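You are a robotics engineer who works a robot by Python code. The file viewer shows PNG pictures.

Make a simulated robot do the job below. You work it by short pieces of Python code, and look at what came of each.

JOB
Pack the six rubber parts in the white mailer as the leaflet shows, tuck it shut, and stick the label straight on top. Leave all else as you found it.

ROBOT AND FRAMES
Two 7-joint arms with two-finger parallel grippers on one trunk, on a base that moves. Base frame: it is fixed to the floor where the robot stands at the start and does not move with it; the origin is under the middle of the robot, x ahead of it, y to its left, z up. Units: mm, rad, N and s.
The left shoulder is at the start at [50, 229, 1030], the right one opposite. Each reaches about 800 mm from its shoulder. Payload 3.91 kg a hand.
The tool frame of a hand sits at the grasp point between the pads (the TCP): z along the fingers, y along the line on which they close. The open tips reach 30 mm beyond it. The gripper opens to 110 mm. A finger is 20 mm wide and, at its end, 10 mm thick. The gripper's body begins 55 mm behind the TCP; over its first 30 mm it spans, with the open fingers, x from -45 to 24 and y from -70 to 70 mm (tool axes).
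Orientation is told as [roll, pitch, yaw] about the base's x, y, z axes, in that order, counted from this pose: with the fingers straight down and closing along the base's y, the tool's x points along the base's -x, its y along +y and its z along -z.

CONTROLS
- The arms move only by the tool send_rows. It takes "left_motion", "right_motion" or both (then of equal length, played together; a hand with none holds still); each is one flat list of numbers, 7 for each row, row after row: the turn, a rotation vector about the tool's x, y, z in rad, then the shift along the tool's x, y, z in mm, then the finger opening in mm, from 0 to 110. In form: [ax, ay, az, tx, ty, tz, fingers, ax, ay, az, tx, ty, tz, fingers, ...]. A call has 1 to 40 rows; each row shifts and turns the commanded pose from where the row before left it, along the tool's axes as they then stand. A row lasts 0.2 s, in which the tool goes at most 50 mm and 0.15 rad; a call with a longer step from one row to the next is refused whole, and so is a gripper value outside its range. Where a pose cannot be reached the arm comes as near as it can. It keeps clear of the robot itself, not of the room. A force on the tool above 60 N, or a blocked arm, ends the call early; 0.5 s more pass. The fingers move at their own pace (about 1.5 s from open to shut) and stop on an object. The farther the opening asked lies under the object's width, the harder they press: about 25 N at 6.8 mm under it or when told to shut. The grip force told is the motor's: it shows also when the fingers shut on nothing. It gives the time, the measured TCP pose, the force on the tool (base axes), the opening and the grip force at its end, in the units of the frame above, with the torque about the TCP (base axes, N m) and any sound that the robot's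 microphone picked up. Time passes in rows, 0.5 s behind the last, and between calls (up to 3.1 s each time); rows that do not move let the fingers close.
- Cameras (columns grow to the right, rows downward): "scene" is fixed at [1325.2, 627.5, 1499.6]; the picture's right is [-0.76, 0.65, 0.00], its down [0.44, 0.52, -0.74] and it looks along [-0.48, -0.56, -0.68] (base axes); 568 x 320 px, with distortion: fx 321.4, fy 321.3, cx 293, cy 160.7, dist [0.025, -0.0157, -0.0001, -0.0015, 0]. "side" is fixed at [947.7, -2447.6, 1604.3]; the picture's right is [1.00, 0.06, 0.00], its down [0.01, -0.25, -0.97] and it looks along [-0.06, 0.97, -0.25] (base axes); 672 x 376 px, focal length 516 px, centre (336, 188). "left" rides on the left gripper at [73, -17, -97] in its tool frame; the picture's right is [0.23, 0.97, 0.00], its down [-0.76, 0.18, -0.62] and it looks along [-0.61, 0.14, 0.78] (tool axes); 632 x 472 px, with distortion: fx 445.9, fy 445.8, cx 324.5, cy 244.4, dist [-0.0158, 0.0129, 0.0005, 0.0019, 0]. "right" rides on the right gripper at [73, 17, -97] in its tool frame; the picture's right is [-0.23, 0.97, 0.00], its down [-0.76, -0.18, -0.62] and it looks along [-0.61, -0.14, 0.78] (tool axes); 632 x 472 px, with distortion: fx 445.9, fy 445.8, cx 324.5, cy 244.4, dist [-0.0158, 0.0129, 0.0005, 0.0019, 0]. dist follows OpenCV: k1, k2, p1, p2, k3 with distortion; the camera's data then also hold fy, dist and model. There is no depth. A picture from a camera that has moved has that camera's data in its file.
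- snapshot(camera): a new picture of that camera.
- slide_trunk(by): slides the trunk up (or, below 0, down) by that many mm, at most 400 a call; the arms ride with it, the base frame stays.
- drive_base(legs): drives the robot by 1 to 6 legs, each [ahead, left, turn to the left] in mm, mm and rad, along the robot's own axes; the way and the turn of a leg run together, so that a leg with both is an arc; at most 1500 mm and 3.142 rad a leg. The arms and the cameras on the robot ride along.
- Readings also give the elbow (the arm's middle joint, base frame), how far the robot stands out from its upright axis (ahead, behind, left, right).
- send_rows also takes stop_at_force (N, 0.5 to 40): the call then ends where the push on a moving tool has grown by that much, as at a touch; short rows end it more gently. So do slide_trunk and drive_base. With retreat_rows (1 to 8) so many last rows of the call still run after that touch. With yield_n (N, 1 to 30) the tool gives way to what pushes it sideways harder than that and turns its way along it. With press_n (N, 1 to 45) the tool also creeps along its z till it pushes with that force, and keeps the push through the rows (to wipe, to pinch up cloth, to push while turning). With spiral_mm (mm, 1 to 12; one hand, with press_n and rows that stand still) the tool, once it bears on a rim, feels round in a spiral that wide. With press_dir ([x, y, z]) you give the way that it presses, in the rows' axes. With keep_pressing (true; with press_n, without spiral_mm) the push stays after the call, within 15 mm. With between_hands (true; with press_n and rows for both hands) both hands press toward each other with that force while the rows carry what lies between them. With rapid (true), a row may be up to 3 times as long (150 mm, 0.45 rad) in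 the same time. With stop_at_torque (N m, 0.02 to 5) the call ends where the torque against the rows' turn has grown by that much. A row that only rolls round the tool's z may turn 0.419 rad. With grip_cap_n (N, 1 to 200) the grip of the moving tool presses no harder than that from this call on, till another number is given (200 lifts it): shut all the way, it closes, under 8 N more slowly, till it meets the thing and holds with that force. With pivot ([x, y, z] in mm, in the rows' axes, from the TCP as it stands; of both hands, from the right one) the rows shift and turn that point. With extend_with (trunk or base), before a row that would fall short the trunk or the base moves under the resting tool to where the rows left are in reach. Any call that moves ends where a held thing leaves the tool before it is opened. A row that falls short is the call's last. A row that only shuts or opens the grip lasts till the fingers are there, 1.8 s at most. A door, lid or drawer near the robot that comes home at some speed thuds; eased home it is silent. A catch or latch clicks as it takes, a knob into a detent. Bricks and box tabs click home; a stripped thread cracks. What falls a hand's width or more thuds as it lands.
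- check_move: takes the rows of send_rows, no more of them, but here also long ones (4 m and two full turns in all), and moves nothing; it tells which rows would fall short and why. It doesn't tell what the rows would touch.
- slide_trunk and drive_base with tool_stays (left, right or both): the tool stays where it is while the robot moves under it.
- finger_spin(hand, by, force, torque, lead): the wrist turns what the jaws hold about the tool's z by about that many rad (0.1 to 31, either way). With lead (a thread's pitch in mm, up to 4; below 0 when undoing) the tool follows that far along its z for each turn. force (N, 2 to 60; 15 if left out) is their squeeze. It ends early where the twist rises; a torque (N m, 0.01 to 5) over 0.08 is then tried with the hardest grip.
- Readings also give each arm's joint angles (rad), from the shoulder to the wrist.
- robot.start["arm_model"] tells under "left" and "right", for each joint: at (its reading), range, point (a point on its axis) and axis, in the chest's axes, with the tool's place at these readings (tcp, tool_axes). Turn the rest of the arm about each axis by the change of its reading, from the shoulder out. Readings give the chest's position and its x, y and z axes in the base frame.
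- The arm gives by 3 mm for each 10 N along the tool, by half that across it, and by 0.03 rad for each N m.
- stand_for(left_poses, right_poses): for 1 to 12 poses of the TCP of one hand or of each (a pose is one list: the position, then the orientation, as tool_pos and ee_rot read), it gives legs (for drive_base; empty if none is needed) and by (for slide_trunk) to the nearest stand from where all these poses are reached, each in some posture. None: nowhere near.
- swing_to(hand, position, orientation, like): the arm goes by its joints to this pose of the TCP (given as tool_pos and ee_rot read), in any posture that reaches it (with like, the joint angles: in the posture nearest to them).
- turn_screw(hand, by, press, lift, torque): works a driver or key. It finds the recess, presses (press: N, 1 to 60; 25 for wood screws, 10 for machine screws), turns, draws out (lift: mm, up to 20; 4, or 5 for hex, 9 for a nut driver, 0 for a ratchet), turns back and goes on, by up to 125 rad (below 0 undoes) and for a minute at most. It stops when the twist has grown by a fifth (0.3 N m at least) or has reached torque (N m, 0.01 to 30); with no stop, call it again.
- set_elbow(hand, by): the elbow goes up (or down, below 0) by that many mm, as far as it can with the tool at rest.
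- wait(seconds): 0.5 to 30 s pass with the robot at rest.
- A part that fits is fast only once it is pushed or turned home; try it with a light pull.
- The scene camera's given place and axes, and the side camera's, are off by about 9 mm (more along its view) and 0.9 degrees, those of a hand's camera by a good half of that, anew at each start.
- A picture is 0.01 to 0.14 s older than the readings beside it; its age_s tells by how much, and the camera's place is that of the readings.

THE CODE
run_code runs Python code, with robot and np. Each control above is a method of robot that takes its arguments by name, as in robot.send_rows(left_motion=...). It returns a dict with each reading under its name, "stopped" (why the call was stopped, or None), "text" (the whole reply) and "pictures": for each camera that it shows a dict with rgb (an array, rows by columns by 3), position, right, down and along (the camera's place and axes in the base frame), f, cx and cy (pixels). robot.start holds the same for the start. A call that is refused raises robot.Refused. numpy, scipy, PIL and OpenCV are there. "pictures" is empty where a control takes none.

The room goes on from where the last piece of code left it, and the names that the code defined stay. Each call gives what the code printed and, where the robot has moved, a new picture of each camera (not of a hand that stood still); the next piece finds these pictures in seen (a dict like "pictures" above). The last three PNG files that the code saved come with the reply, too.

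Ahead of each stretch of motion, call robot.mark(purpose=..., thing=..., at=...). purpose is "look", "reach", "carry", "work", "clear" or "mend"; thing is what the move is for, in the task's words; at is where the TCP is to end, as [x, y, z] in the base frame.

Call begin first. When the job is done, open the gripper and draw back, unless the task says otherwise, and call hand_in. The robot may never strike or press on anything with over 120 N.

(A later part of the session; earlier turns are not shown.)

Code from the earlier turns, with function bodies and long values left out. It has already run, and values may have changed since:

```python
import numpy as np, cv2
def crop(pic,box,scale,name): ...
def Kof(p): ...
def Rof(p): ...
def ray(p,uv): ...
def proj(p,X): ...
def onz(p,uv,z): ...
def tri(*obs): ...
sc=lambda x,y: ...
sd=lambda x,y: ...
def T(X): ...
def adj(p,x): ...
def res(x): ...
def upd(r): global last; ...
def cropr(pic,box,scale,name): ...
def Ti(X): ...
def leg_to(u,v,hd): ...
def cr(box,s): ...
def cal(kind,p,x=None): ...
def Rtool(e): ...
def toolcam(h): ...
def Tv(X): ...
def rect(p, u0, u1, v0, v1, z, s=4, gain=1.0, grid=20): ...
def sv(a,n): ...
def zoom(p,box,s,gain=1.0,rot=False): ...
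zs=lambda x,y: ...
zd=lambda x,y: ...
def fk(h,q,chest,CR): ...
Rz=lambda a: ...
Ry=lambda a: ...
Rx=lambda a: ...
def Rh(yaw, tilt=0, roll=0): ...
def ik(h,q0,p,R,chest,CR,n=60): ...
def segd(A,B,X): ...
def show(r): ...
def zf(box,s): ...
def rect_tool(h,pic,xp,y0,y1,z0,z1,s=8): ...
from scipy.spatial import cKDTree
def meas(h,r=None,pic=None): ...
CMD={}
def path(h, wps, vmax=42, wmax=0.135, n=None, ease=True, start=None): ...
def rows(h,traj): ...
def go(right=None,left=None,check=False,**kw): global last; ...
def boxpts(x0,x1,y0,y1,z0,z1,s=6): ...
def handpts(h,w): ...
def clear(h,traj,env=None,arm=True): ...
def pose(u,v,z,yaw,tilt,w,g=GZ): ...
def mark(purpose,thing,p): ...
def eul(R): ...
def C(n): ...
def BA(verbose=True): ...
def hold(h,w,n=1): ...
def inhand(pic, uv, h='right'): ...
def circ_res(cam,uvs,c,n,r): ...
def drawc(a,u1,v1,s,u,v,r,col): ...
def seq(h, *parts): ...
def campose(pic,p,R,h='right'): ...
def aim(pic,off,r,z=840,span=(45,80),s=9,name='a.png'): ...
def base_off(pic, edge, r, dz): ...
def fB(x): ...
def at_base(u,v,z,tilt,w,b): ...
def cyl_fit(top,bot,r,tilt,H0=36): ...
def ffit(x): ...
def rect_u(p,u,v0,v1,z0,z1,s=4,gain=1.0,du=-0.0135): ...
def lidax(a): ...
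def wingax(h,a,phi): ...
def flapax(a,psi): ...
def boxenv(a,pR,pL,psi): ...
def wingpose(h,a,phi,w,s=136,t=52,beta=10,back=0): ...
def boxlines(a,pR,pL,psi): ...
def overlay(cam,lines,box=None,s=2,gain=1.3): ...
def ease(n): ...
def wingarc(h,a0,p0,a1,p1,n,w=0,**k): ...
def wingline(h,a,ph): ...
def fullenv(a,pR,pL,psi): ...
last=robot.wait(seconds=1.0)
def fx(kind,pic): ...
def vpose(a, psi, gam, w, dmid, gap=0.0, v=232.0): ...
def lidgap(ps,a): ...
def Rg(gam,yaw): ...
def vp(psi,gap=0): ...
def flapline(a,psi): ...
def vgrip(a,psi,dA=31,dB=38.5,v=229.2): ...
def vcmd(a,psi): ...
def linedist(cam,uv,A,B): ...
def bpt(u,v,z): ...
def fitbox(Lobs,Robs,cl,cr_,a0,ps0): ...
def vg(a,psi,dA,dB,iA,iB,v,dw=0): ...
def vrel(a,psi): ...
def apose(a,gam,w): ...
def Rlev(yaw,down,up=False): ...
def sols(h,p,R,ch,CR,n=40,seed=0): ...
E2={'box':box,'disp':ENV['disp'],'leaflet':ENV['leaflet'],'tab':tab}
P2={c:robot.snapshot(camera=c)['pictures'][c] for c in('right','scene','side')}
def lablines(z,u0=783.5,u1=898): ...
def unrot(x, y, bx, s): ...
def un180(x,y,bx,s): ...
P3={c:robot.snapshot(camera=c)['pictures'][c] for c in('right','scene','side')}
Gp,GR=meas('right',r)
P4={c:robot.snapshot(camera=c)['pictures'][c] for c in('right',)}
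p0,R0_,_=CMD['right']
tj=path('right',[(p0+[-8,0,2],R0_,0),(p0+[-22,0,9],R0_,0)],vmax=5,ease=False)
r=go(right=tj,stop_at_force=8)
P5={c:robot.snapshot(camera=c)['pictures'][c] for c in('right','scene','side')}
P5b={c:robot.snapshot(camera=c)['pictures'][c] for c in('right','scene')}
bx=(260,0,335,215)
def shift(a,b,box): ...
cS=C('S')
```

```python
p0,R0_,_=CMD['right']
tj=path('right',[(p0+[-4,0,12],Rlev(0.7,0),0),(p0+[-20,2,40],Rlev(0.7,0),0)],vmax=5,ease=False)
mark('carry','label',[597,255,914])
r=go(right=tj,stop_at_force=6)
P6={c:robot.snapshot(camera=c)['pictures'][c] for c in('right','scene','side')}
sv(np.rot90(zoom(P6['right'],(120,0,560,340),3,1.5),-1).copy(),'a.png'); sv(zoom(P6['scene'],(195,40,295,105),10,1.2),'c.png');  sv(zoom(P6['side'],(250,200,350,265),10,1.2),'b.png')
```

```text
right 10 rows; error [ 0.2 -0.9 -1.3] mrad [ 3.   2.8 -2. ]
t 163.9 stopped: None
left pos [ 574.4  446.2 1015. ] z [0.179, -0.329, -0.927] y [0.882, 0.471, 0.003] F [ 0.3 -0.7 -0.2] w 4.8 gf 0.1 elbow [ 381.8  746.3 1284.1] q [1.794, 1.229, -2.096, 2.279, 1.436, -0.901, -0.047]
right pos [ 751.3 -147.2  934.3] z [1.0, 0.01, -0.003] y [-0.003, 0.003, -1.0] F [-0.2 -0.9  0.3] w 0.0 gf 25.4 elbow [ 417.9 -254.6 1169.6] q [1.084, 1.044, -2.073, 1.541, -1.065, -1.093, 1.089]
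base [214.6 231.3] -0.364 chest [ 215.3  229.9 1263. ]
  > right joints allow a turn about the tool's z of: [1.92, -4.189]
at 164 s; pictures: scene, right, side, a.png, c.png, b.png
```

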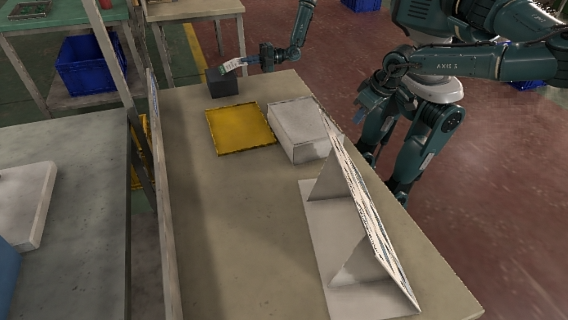

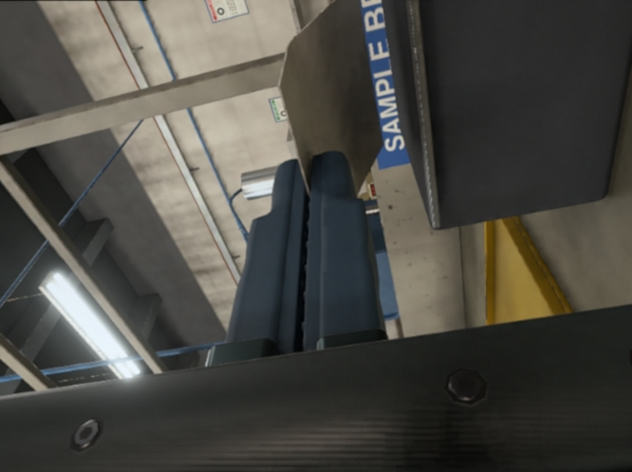

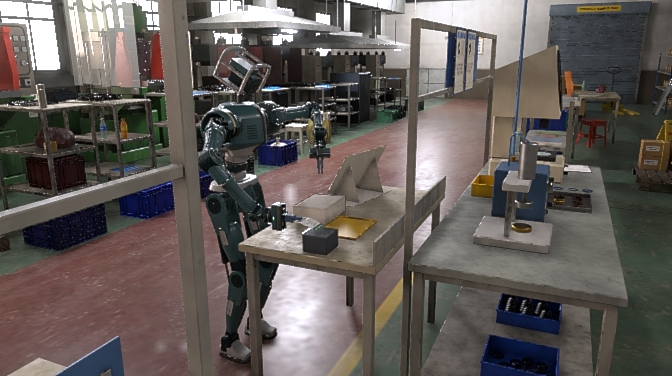

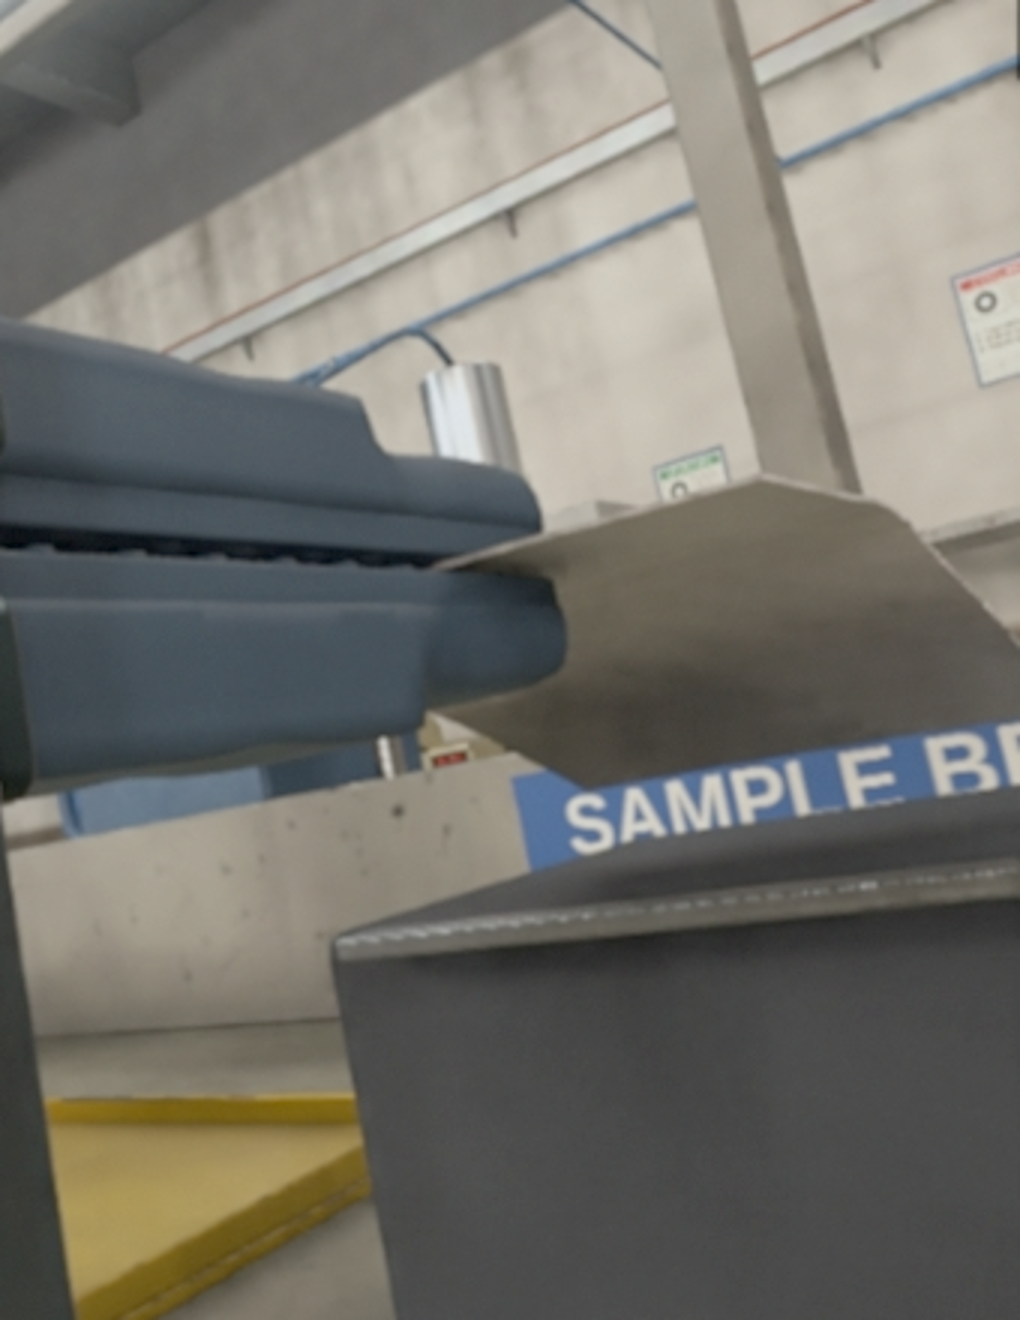

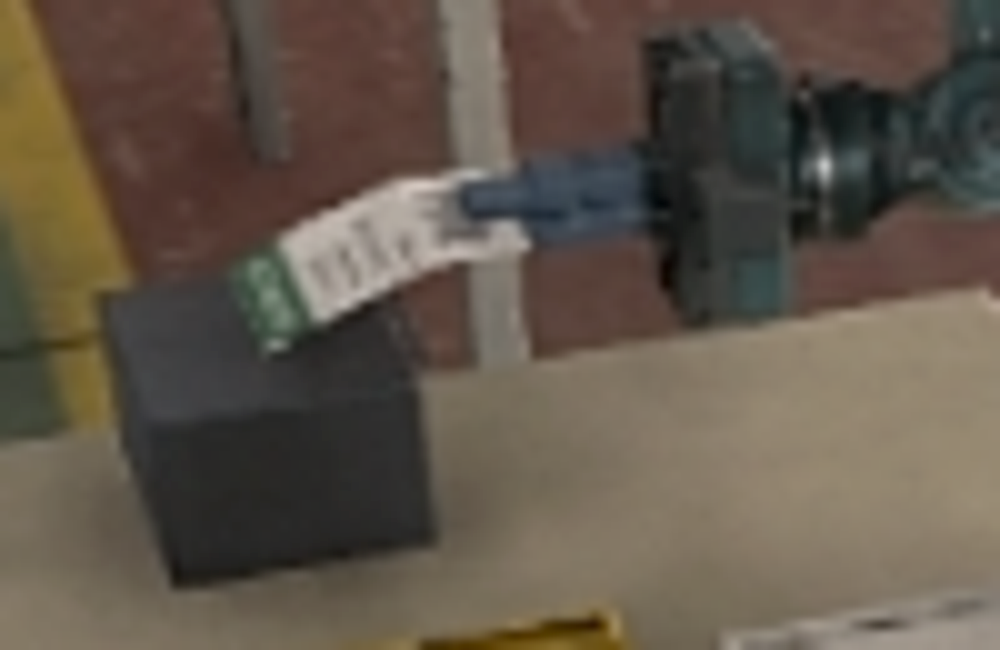

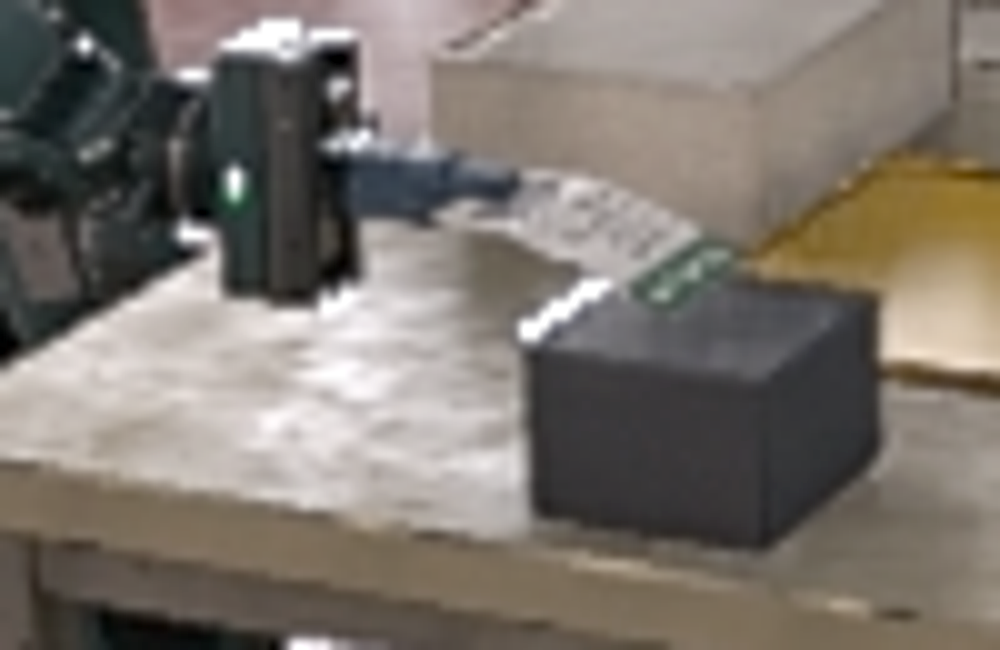

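```python
cR=cal('right',P6['right']); cS=fx('scene',P6['scene']); cD=fx('side',P6['side']); Hp,HR=meas('right')
b6=(120,0,560,340); zs=zf((195,40),10)
for nm,a,b in(('NR',(762,475),(482,172)),('kinkR',(885,507),(400,180)),('FL',(587,789),(268,352))):
    X,e=tri((cR,unrot(*a,b6,3)),(cS,zs(*b))); print(nm,T(X),e,'tool',HR.T@(T(X)-Hp))
bx=(260,0,420,215)
sv(np.rot90(zoom(P6['right'],bx,6,1.7),-1).copy(),'a.png')
```

```text
NR [ 764.5 -183.5  932.4] [0.1, 0.1] tool [36.4  1.8 12.9]
kinkR [ 798.3 -183.7  932.7] [0.8, 0.8] tool [37.   1.4 46.7]
FL [ 870.3 -106.6  907.5] [0.3, 0.3] tool [-39.3  26.6 119.5]
at 164 s; pictures: a.png
```

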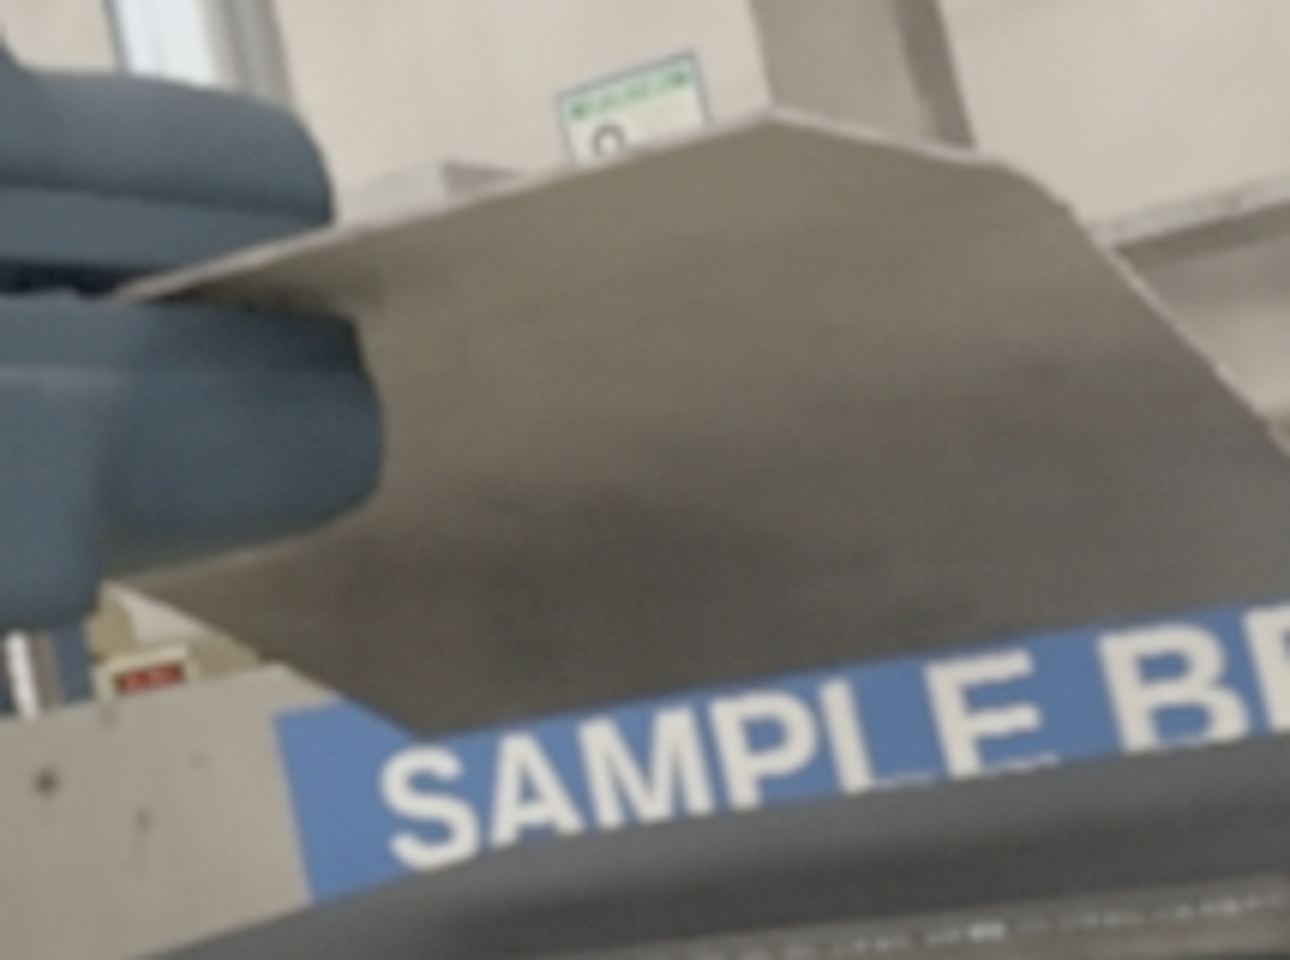

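```python
PL=robot.snapshot(camera='left')['pictures']['left']; cL=cal('left',PL)
def outl(z=0.5):
    return [[bpt(u,v,z) for u,v in((0,-126.5),(-168.5,-126.5),(-168.5,126.5),(0,126.5),(0,-126.5))],[bpt(-168.5,126.5,0.5),bpt(-168.5,126.5,-73),bpt(0,126.5,-73),bpt(0,126.5,0.5)],[bpt(-168.5,126.5,-73),bpt(-168.5,-126.5,-73),bpt(-168.5,-126.5,0.5)]]
sv(overlay(cL,outl(),(90,0,490,320),3,1.1)[::-1,::-1].copy(),'a.png')
sv(rect(cL,560,780,110,400,897,4,1.0,20),'b.png')
sv(rect(cS,560,780,110,400,897,4,1.0,20),'c.png')
```

```text
at 164 s; pictures: a.png, b.png, c.png
```

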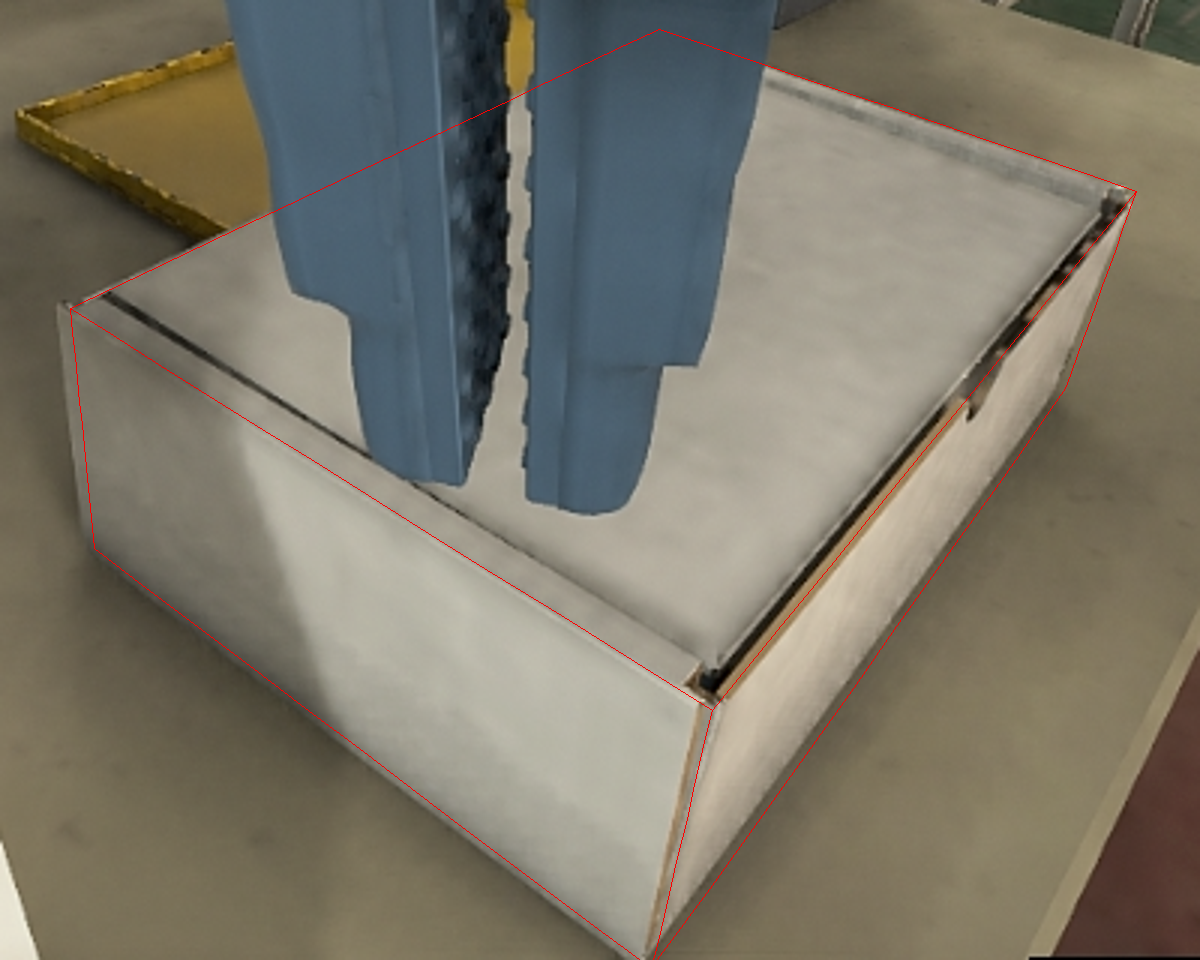

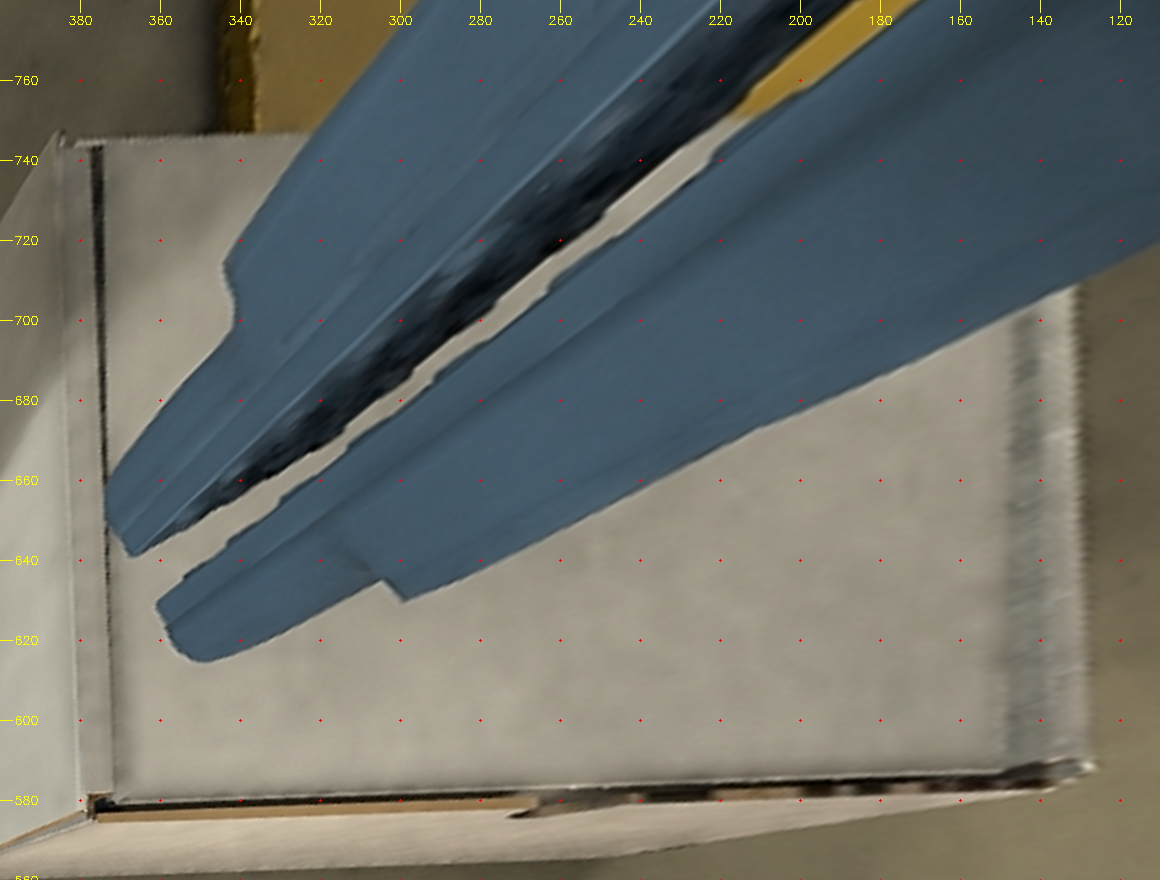

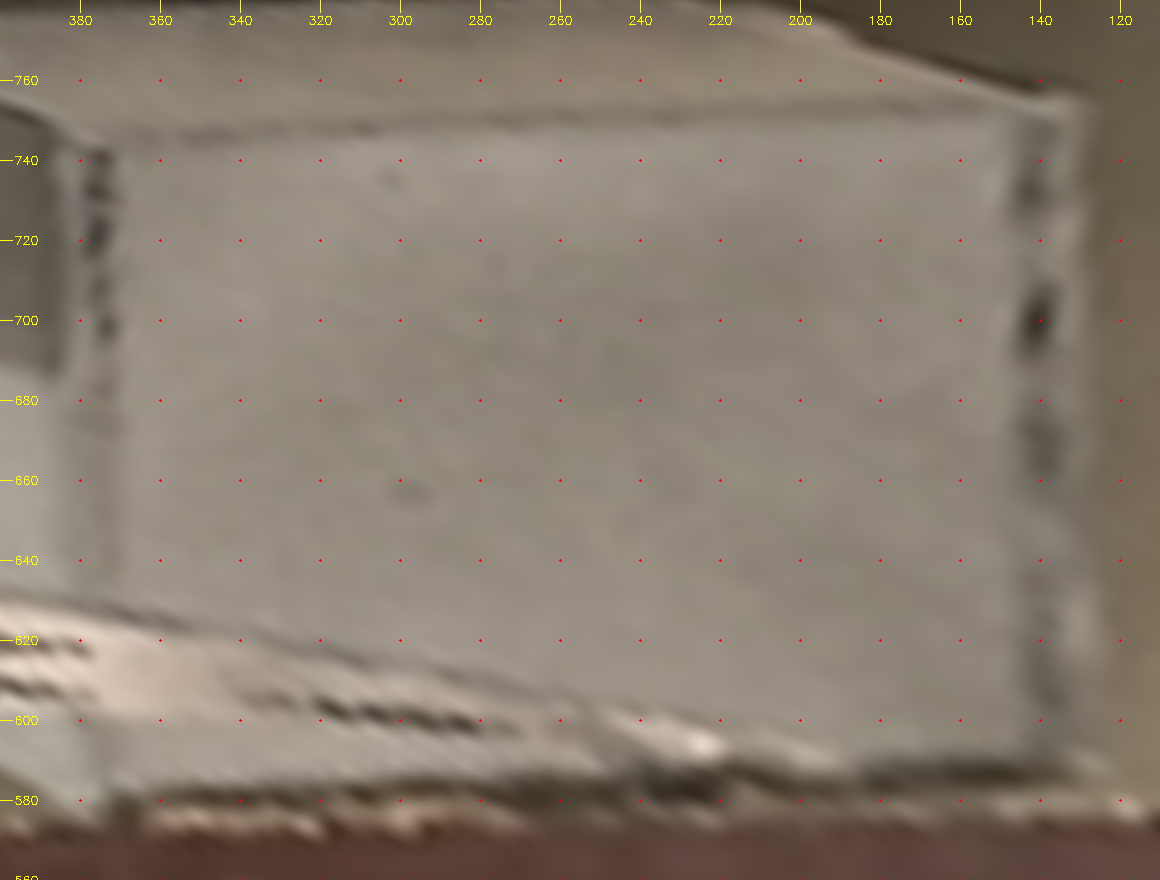

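```python
BY=1.9
LC=bpt(-82,0,0); print('lid centre',LC)
Rb=Rz(np.radians(BY))
def rp(du,dv,z): return np.r_[(LC+Rb@[du,dv,0])[:2],z]
hovR=(rp(-68,-1.5,942),Rlev(BY,2),0)
tR=path('right',[(np.array([715,-95,958.]),Rlev(1,0),0),(np.array([640,70,968.]),Rlev(1.4,0),0),(np.array([603,205,958.]),Rlev(BY,1),0),hovR],vmax=34)
hovL=(rp(42,22,990),Rh(-90+BY,4),2)
tL=path('left',[(np.array([640,360,1010.]),Rh(-75,14),3),hovL],n=len(tR))
clear('right',tR,E2); clear('left',tL,E2)
# label's far edge against things
fe=np.array([[x,27,121] for x in(-40,0,38)])
print([round(min(cKDTree(np.vstack([E2['box'],E2['disp']])).query(fe@R.T+p)[0])) for p,R,w in tR])
print([round(cKDTree(np.vstack(list(handpts('left',3).values()))@b[1].T+b[0]).query(np.vstack(list(handpts('right',0).values())+[fe,fe*[1,.5,.7],fe*[1,0,.4]])@a[1].T+a[0])[0].min()) for a,b in zip(tR,tL)])
r=go(right=tR,left=tL,check=True)
```

```text
lid centre [666.  255.7 896.5]
clearances<40: {('fing', 'disp'): (33.7, 0), ('body', 'box'): (19.7, 8), ('fing', 'box'): (28.9, 14)} ikerr 0.0000 q [0.76, 0.18, -1.94, 1.75, -0.81, -1.8, 0.26] elbow [ 476.3  -34.1 1035.5]
clearances<40: {} ikerr 0.0001 q [1.66, 0.3, -1.97, 1.46, 1.74, -1.15, -0.44] elbow [ 563.5  535.4 1283.2]
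[16, 26, 35, 38, 45, 65, 78, 54, 43, 41, 38, 34, 27, 16, 13]
[521, 495, 457, 414, 369, 323, 279, 238, 190, 142, 96, 55, 27, 33, 38]
15 rows; every row is in reach
at 164 s; pictures: scene, side
```

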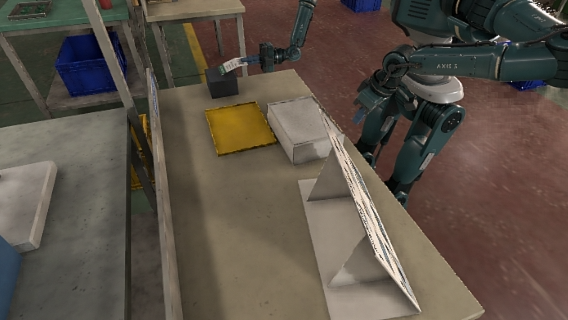

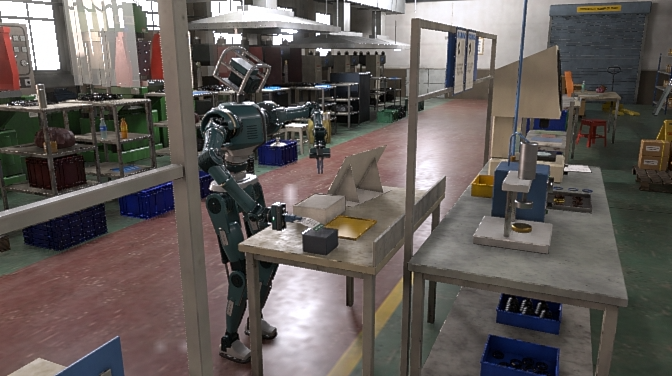

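```python
hovR=(rp(-68,-1.5,944),Rlev(BY,2),0)
tR=path('right',[(np.array([712,-98,960.]),Rlev(1,0),0),(np.array([628,62,972.]),Rlev(1.4,0),0),(np.array([600,200,961.]),Rlev(BY,1),0),hovR],vmax=32)
hovL=(rp(42,24,994),Rh(-90+BY,4),2)
tL=path('left',[(np.array([640,365,1012.]),Rh(-75,14),3),hovL],n=len(tR))
clear('right',tR,E2)
mark('carry','label',rp(-69,-1.5,914))
r=go(right=tR,left=tL)
P7={c:robot.snapshot(camera=c)['pictures'][c] for c in('left','right','scene','side')}
sv(zoom(P7['left'],(0,0,632,472),2,1.1,True),'a.png'); sv(np.rot90(zoom(P7['right'],(120,0,560,340),3,1.4),-1).copy(),'b.png');  sv(zoom(P7['side'],(260,160,360,235),10,1.2),'c.png')
```

```text
clearances<40: {('fing', 'disp'): (33.8, 0), ('body', 'box'): (27.9, 9), ('fing', 'box'): (30.9, 15)} ikerr 0.0000 q [0.76, 0.18, -1.93, 1.76, -0.81, -1.8, 0.25] elbow [ 475.7  -34.9 1035.1]
right 16 rows; error [ 0.1  0.3 -1.6] mrad [ 0.9  1.9 -6. ]
left 16 rows; error [0.7 1.1 1.4] mrad [0.8 1.  0.6]
t 167.6 stopped: None
left pos [708.  282.2 995.4] z [0.001, -0.069, -0.998] y [0.999, 0.034, -0.001] F [ 0.3 -0.4  0.2] w 2.6 gf 0.0 elbow [ 561.   539.2 1284.8] q [1.663, 0.312, -1.957, 1.47, 1.733, -1.162, -0.443]
right pos [598.2 252.3 942.4] z [0.999, 0.027, -0.037] y [-0.037, -0.0, -0.999] F [ 0.3 -1.4 -0.1] w 0.0 gf 24.5 elbow [ 456.8  -39.6 1023.2] q [0.675, 0.206, -1.838, 1.749, -0.894, -1.735, 0.192]
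base [214.6 231.3] -0.364 chest [ 215.3  230.  1263. ]
  > left joints allow a turn about the tool's z of: [2.443, -3.665]
  > right joints allow a turn about the tool's z of: [2.967, -3.491]
at 168 s; pictures: scene, right, left, side, a.png, b.png, c.png
```

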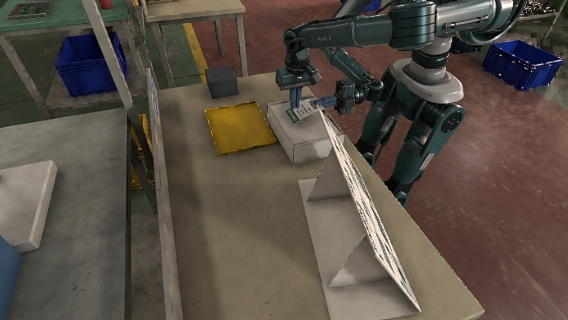

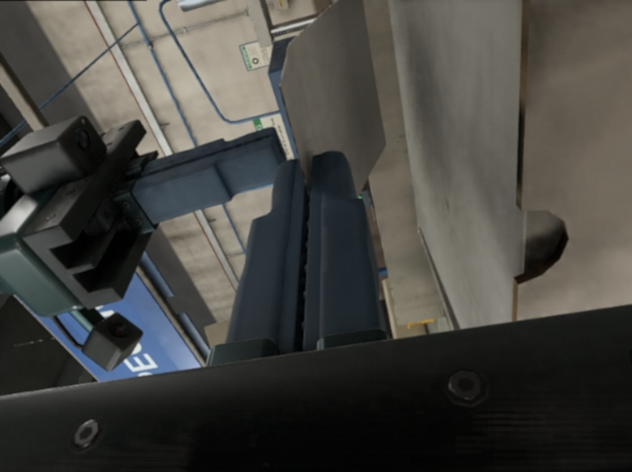

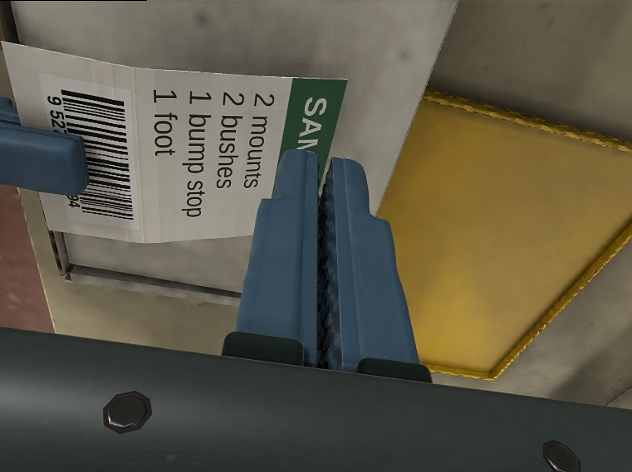

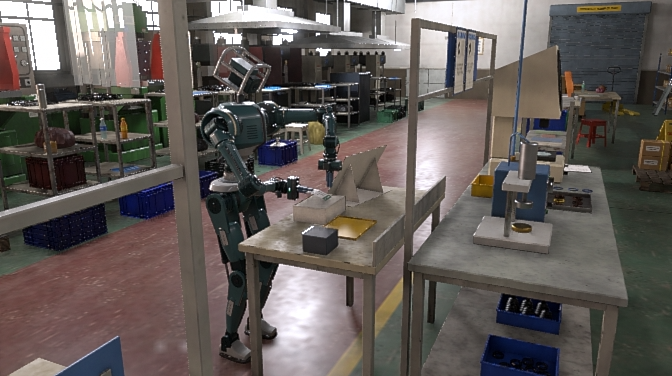

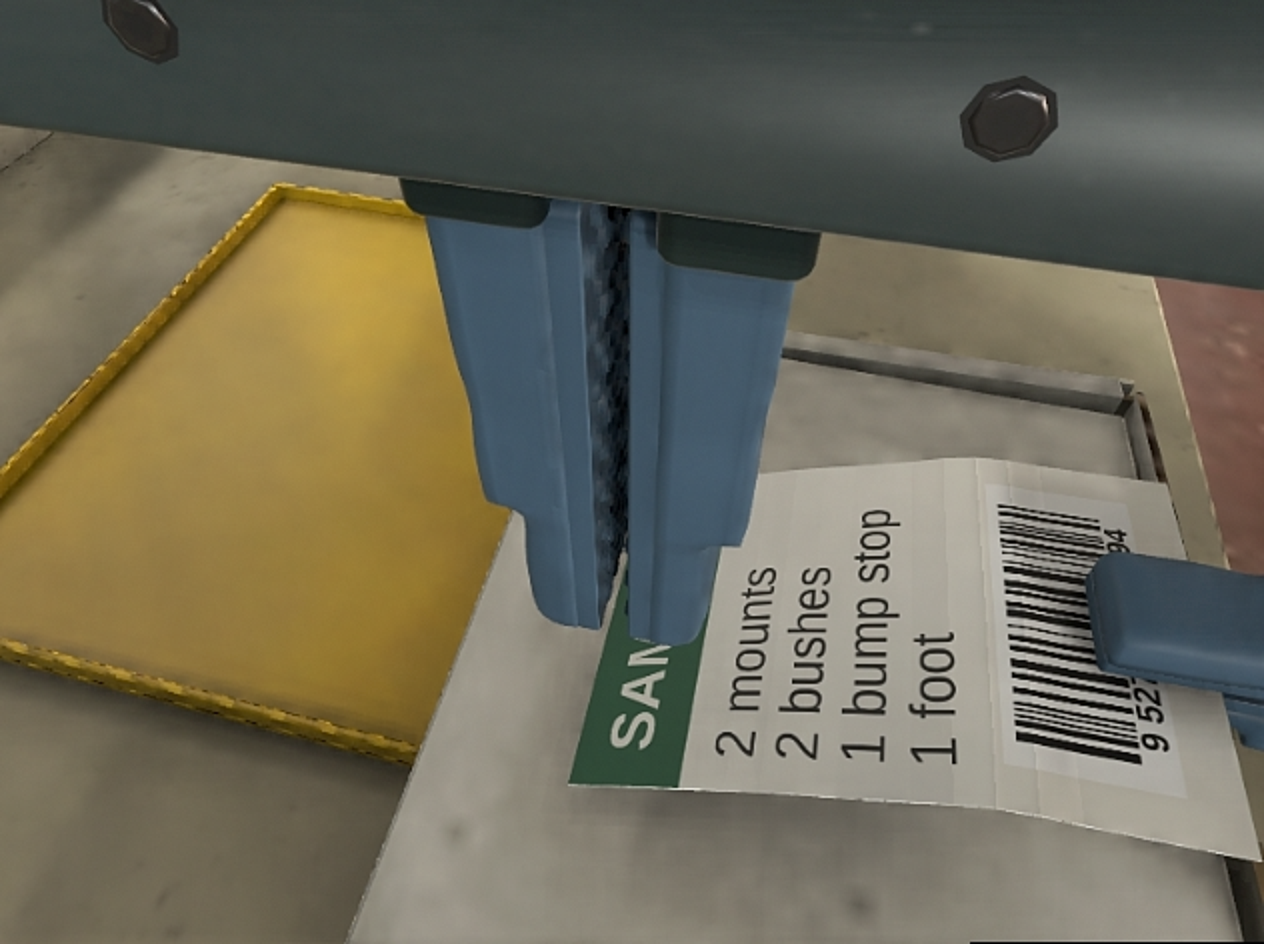

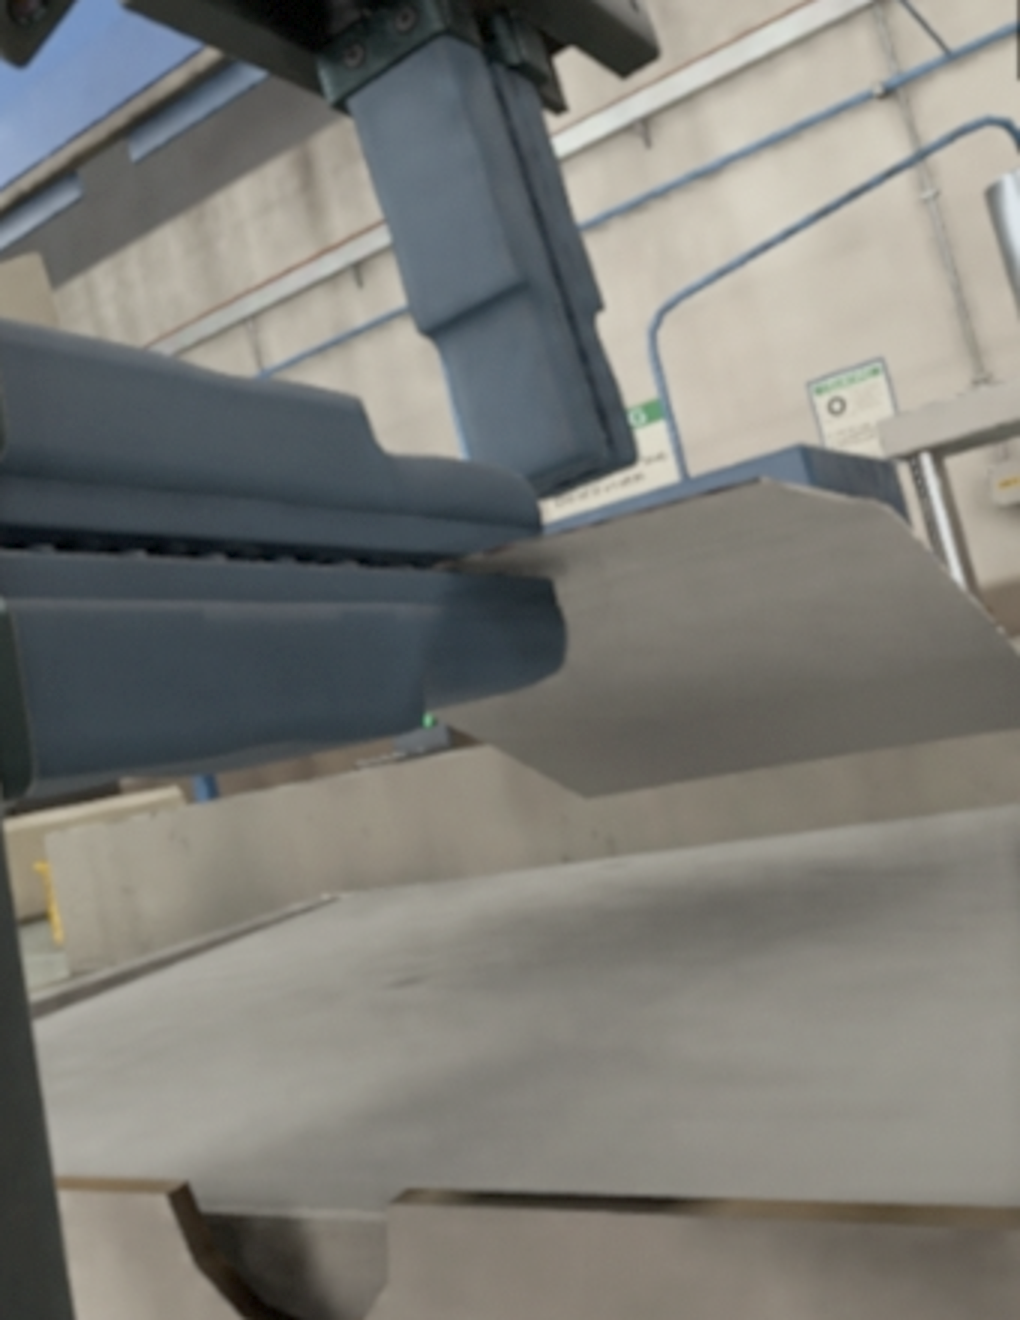

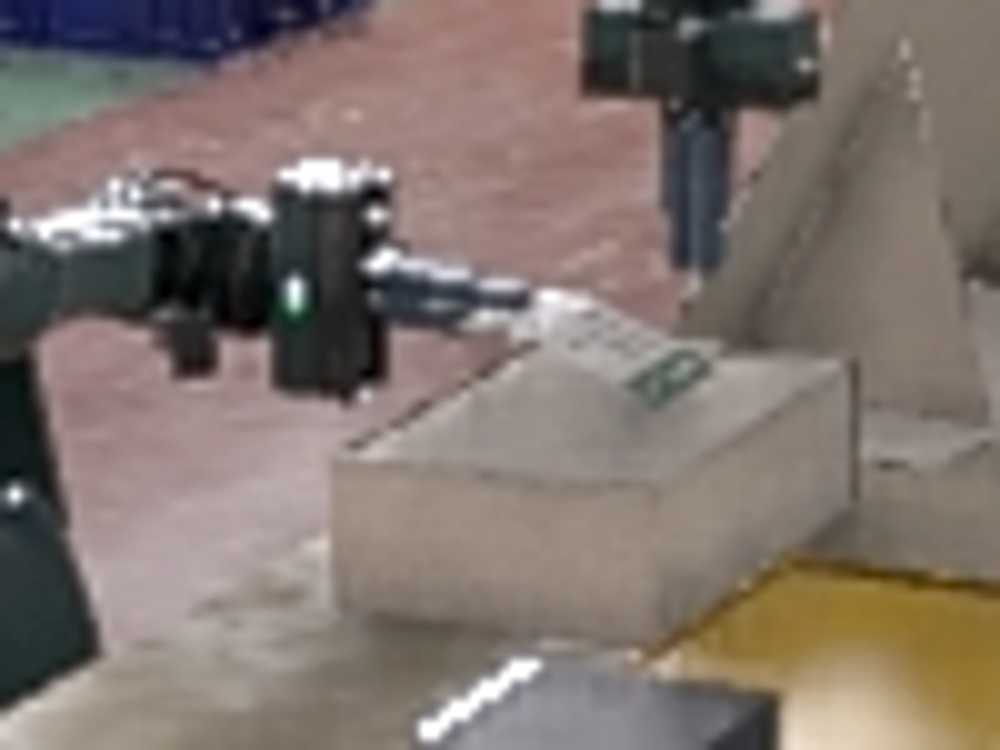

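```python
cL=cal('left',P7['left']); cR=cal('right',P7['right']); fb=(0,0,632,472)
U=lambda x,y: un180(x,y,fb,2)
def ang(a,b): d=b-a; return round(float(np.degrees(np.arctan2(d[1],d[0]))),2)
X,e=tri((cL,U(569,783)),(cR,unrot(587,798,b6,3))); FL=T(X); print('FL',FL,e)
X,e=tri((cL,U(1167,483)),(cR,unrot(762,478,b6,3))); NR=T(X); print('NR',NR,e)
fe2=T(onz(cL,U(624,574),FL[2])); print('far edge',fe2,ang(fe2,FL)-90)
NL=T(onz(cL,U(1261,861),NR[2])); print('NL',NL,ang(NR,NL)-90,np.linalg.norm(NL-NR)); print('left side',ang(NL,FL))
h1,h2=T(onz(cL,U(348,941),897)),T(onz(cL,U(513,512),897)); print('hinge',h1,h2,ang(h2,h1)-90)
s1,s2=T(onz(cL,U(785,333),897)),T(onz(cL,U(1118,380),897)); print('right wall',s1,s2,ang(s2,s1))
# lid front edge height
f1=onz(cL,U(1222,870),894); f2=onz(cL,U(1124,415),894); print('front',T(f1),T(f2),ang(T(f2),T(f1))-90)
print('label in lid frame',Rb.T@(FL-LC),Rb.T@(NL-LC),Rb.T@(NR-LC))
k1,e=tri((cL,U(975,458)),(cR,unrot(905,520,b6,3))); print('kink',T(k1),e)
sv(zoom(P7['left'],(0,30,200,260),6,1.0,True),'a.png')
```

```text
FL [714.3 292.8 910.6] [0.7, 0.7]
NR [609.2 213.7 940.3] [1.4, 1.4]
far edge [716.5 242.7 910.6] 2.480000000000004
NL [606.5 288.3 940.3] 2.0600000000000023 74.70960579543308
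left side 2.38
hinge [747.4 325.8 897. ] [751.3 222.2 897. ] 2.1400000000000006
right wall [692.1 131.4 897. ] [591.6 126.4 897. ] 2.81
front [586.4 269.5 894. ] [590.  138.4 894. ] 1.5799999999999983
label in lid frame [49.5 35.4 14.1] [-58.5  34.5  43.8] [-58.2 -40.2  43.8]
kink [646.9 214.2 937.6] [1.4, 1.4]
at 168 s; pictures: a.png
```

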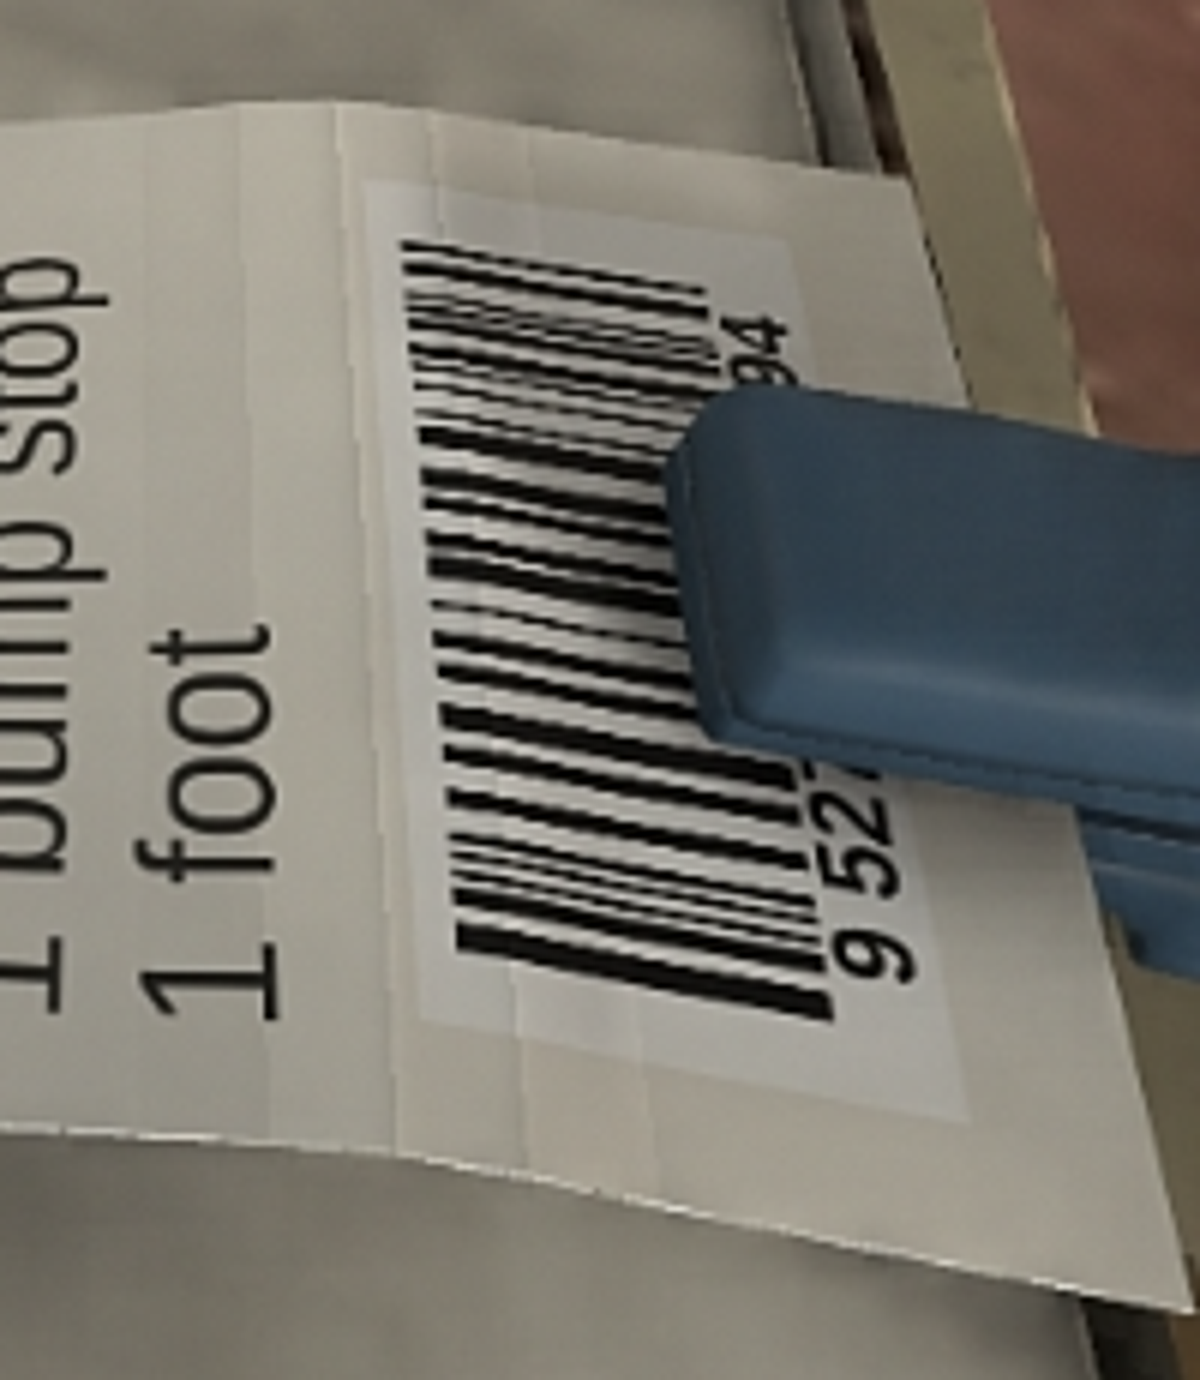

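```python
HZ=np.array([0,1.5,50.3]); PLn=76.7
def lidz(du): return 897+(du-82)*(897-893.8)/142
def lay(phi,tilt,lift=0,dufar=59,w=0):
    # far edge on the lid, main part at phi above it, hand tipped by tilt
    R=Rlev(BY,tilt); ph=np.radians(phi)
    Hh=rp(dufar-PLn*np.cos(ph),0.8,lidz(dufar)+PLn*np.sin(ph)+lift+1.4)
    return (Hh-R@HZ,R,w)
wps=[lay(24,5,1.5),lay(16,13),lay(8,22),lay(0.6,29)]
for w in wps: print(w[0])
tR=path('right',wps,vmax=9,wmax=0.06)
endL=(rp(20,0,lidz(20)+30+13),Rh(-90+BY,0),2)
tL=path('left',[(rp(32,12,972),Rh(-90+BY,2),2),endL],n=len(tR))
clear('right',tR,E2); clear('left',tL,E2)
for a,b in zip(tR,tL):
    hp=handpts('right',0)['fing']@a[1].T+a[0]; Hh=a[0]+a[1]@HZ
    print('hinge',Hh,'finger low',hp[:,2].min().round(1),'left tip',(b[0]+30*b[1][:,2]), 'gap',round(cKDTree(np.vstack(list(handpts('left',3).values()))@b[1].T+b[0]).query(np.vstack(list(handpts('right',0).values()))@a[1].T+a[0])[0].min()))
r=go(right=tR,left=tL,check=True)
```

```text
[605.  254.5 936.5]
[602.7 254.4 931.8]
[603.  254.4 928.8]
[605.1 254.5 924.4]
clearances<40: {('fing', 'box'): (3.9, 10), ('body', 'box'): (33.2, 1)} ikerr 0.0000 q [0.68, 0.24, -1.63, 1.89, -0.4, -1.65, 0.01] elbow [ 459.1  -51.  1024.1]
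clearances<40: {('fing', 'box'): (10.6, 10)} ikerr 0.0001 q [1.58, 0.19, -2.03, 1.42, 1.65, -1.12, -0.33] elbow [ 570.6  502.5 1257.1]
hinge [649.7 254.1 939.1] finger low 927.6 left tip [706.9 278.5 963.2] gap 68
hinge [653.6 255.6 934. ] finger low 923.6 left tip [705.7 277.1 960.7] gap 63
hinge [654.4 256.2 927.3] finger low 919.7 left tip [703.8 274.7 956.5] gap 59
hinge [652.6 256.1 922.8] finger low 917.9 left tip [701.1 271.6 950.4] gap 57
hinge [651.2 256.  918.7] finger low 915.1 left tip [697.8 267.9 942.3] gap 53
hinge [650.5 256.  914.9] finger low 912.5 left tip [694.1 264.  932.6] gap 49
hinge [649.7 256.  911.4] finger low 910.2 left tip [691.1 261.  924.1] gap 45
hinge [648.9 256.  907.5] finger low 907.5 left tip [688.8 258.8 917.4] gap 42
hinge [648.5 256.  903.1] finger low 904.4 left tip [687.3 257.4 912.5] gap 40
hinge [648.4 256.  899.8] finger low 901.9 left tip [686.3 256.7 909.6] gap 38
hinge [648.3 256.  898.7] finger low 901.1 left tip [686.  256.4 908.6] gap 38
11 rows; every row is in reach
at 168 s; pictures: scene, side
```

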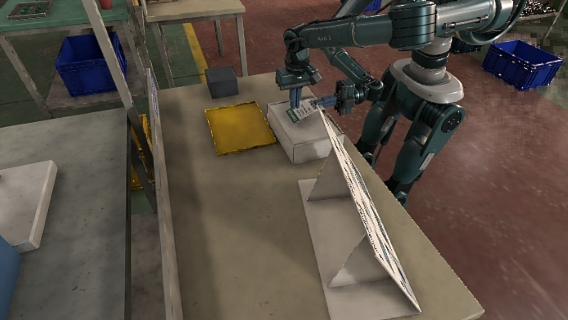

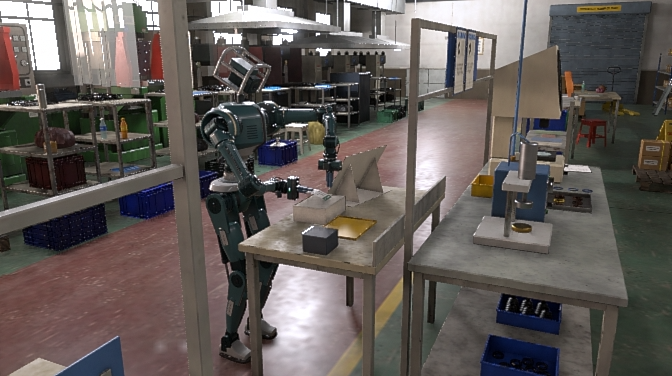

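```python
mark('carry','label',tR[-1][0])
r=go(right=tR,left=tL)
P8={c:robot.snapshot(camera=c)['pictures'][c] for c in('left','right','scene','side')}
sv(zoom(P8['left'],(0,0,632,472),2,1.1,True),'a.png'); sv(np.rot90(zoom(P8['right'],(120,0,560,340),3,1.4),-1).copy(),'b.png');  sv(zoom(P8['side'],(260,160,360,235),10,1.2),'c.png')
```

```text
right 11 rows; error [-1.6  1.7 -1.8] mrad [2.9 3.8 3. ]
left 11 rows; error [-0.3  1.3  0.4] mrad [1.9 2.1 1.6]
t 170.0 stopped: None
left pos [685.7 257.7 939. ] z [-0.002, 0.002, -1.0] y [0.999, 0.035, -0.002] F [-0.6 -1.2 -0.3] w 2.6 gf 0.0 elbow [ 569.5  502.  1258. ] q [1.583, 0.188, -2.03, 1.424, 1.656, -1.122, -0.335]
right pos [603.5 256.2 922.6] z [0.872, 0.033, -0.488] y [-0.488, -0.015, -0.873] F [-2.1  0.5 -0.6] w 0.0 gf 25.1 elbow [ 458.9  -48.9 1025.5] q [0.679, 0.237, -1.634, 1.888, -0.398, -1.646, 0.017]
base [214.6 231.3] -0.364 chest [ 215.2  230.  1262.9]
  > left joints allow a turn about the tool's z of: [2.618, -3.316]
  > right joints allow a turn about the tool's z of: [2.094, -4.189]
at 170 s; pictures: scene, right, left, side, a.png, b.png, c.png
```

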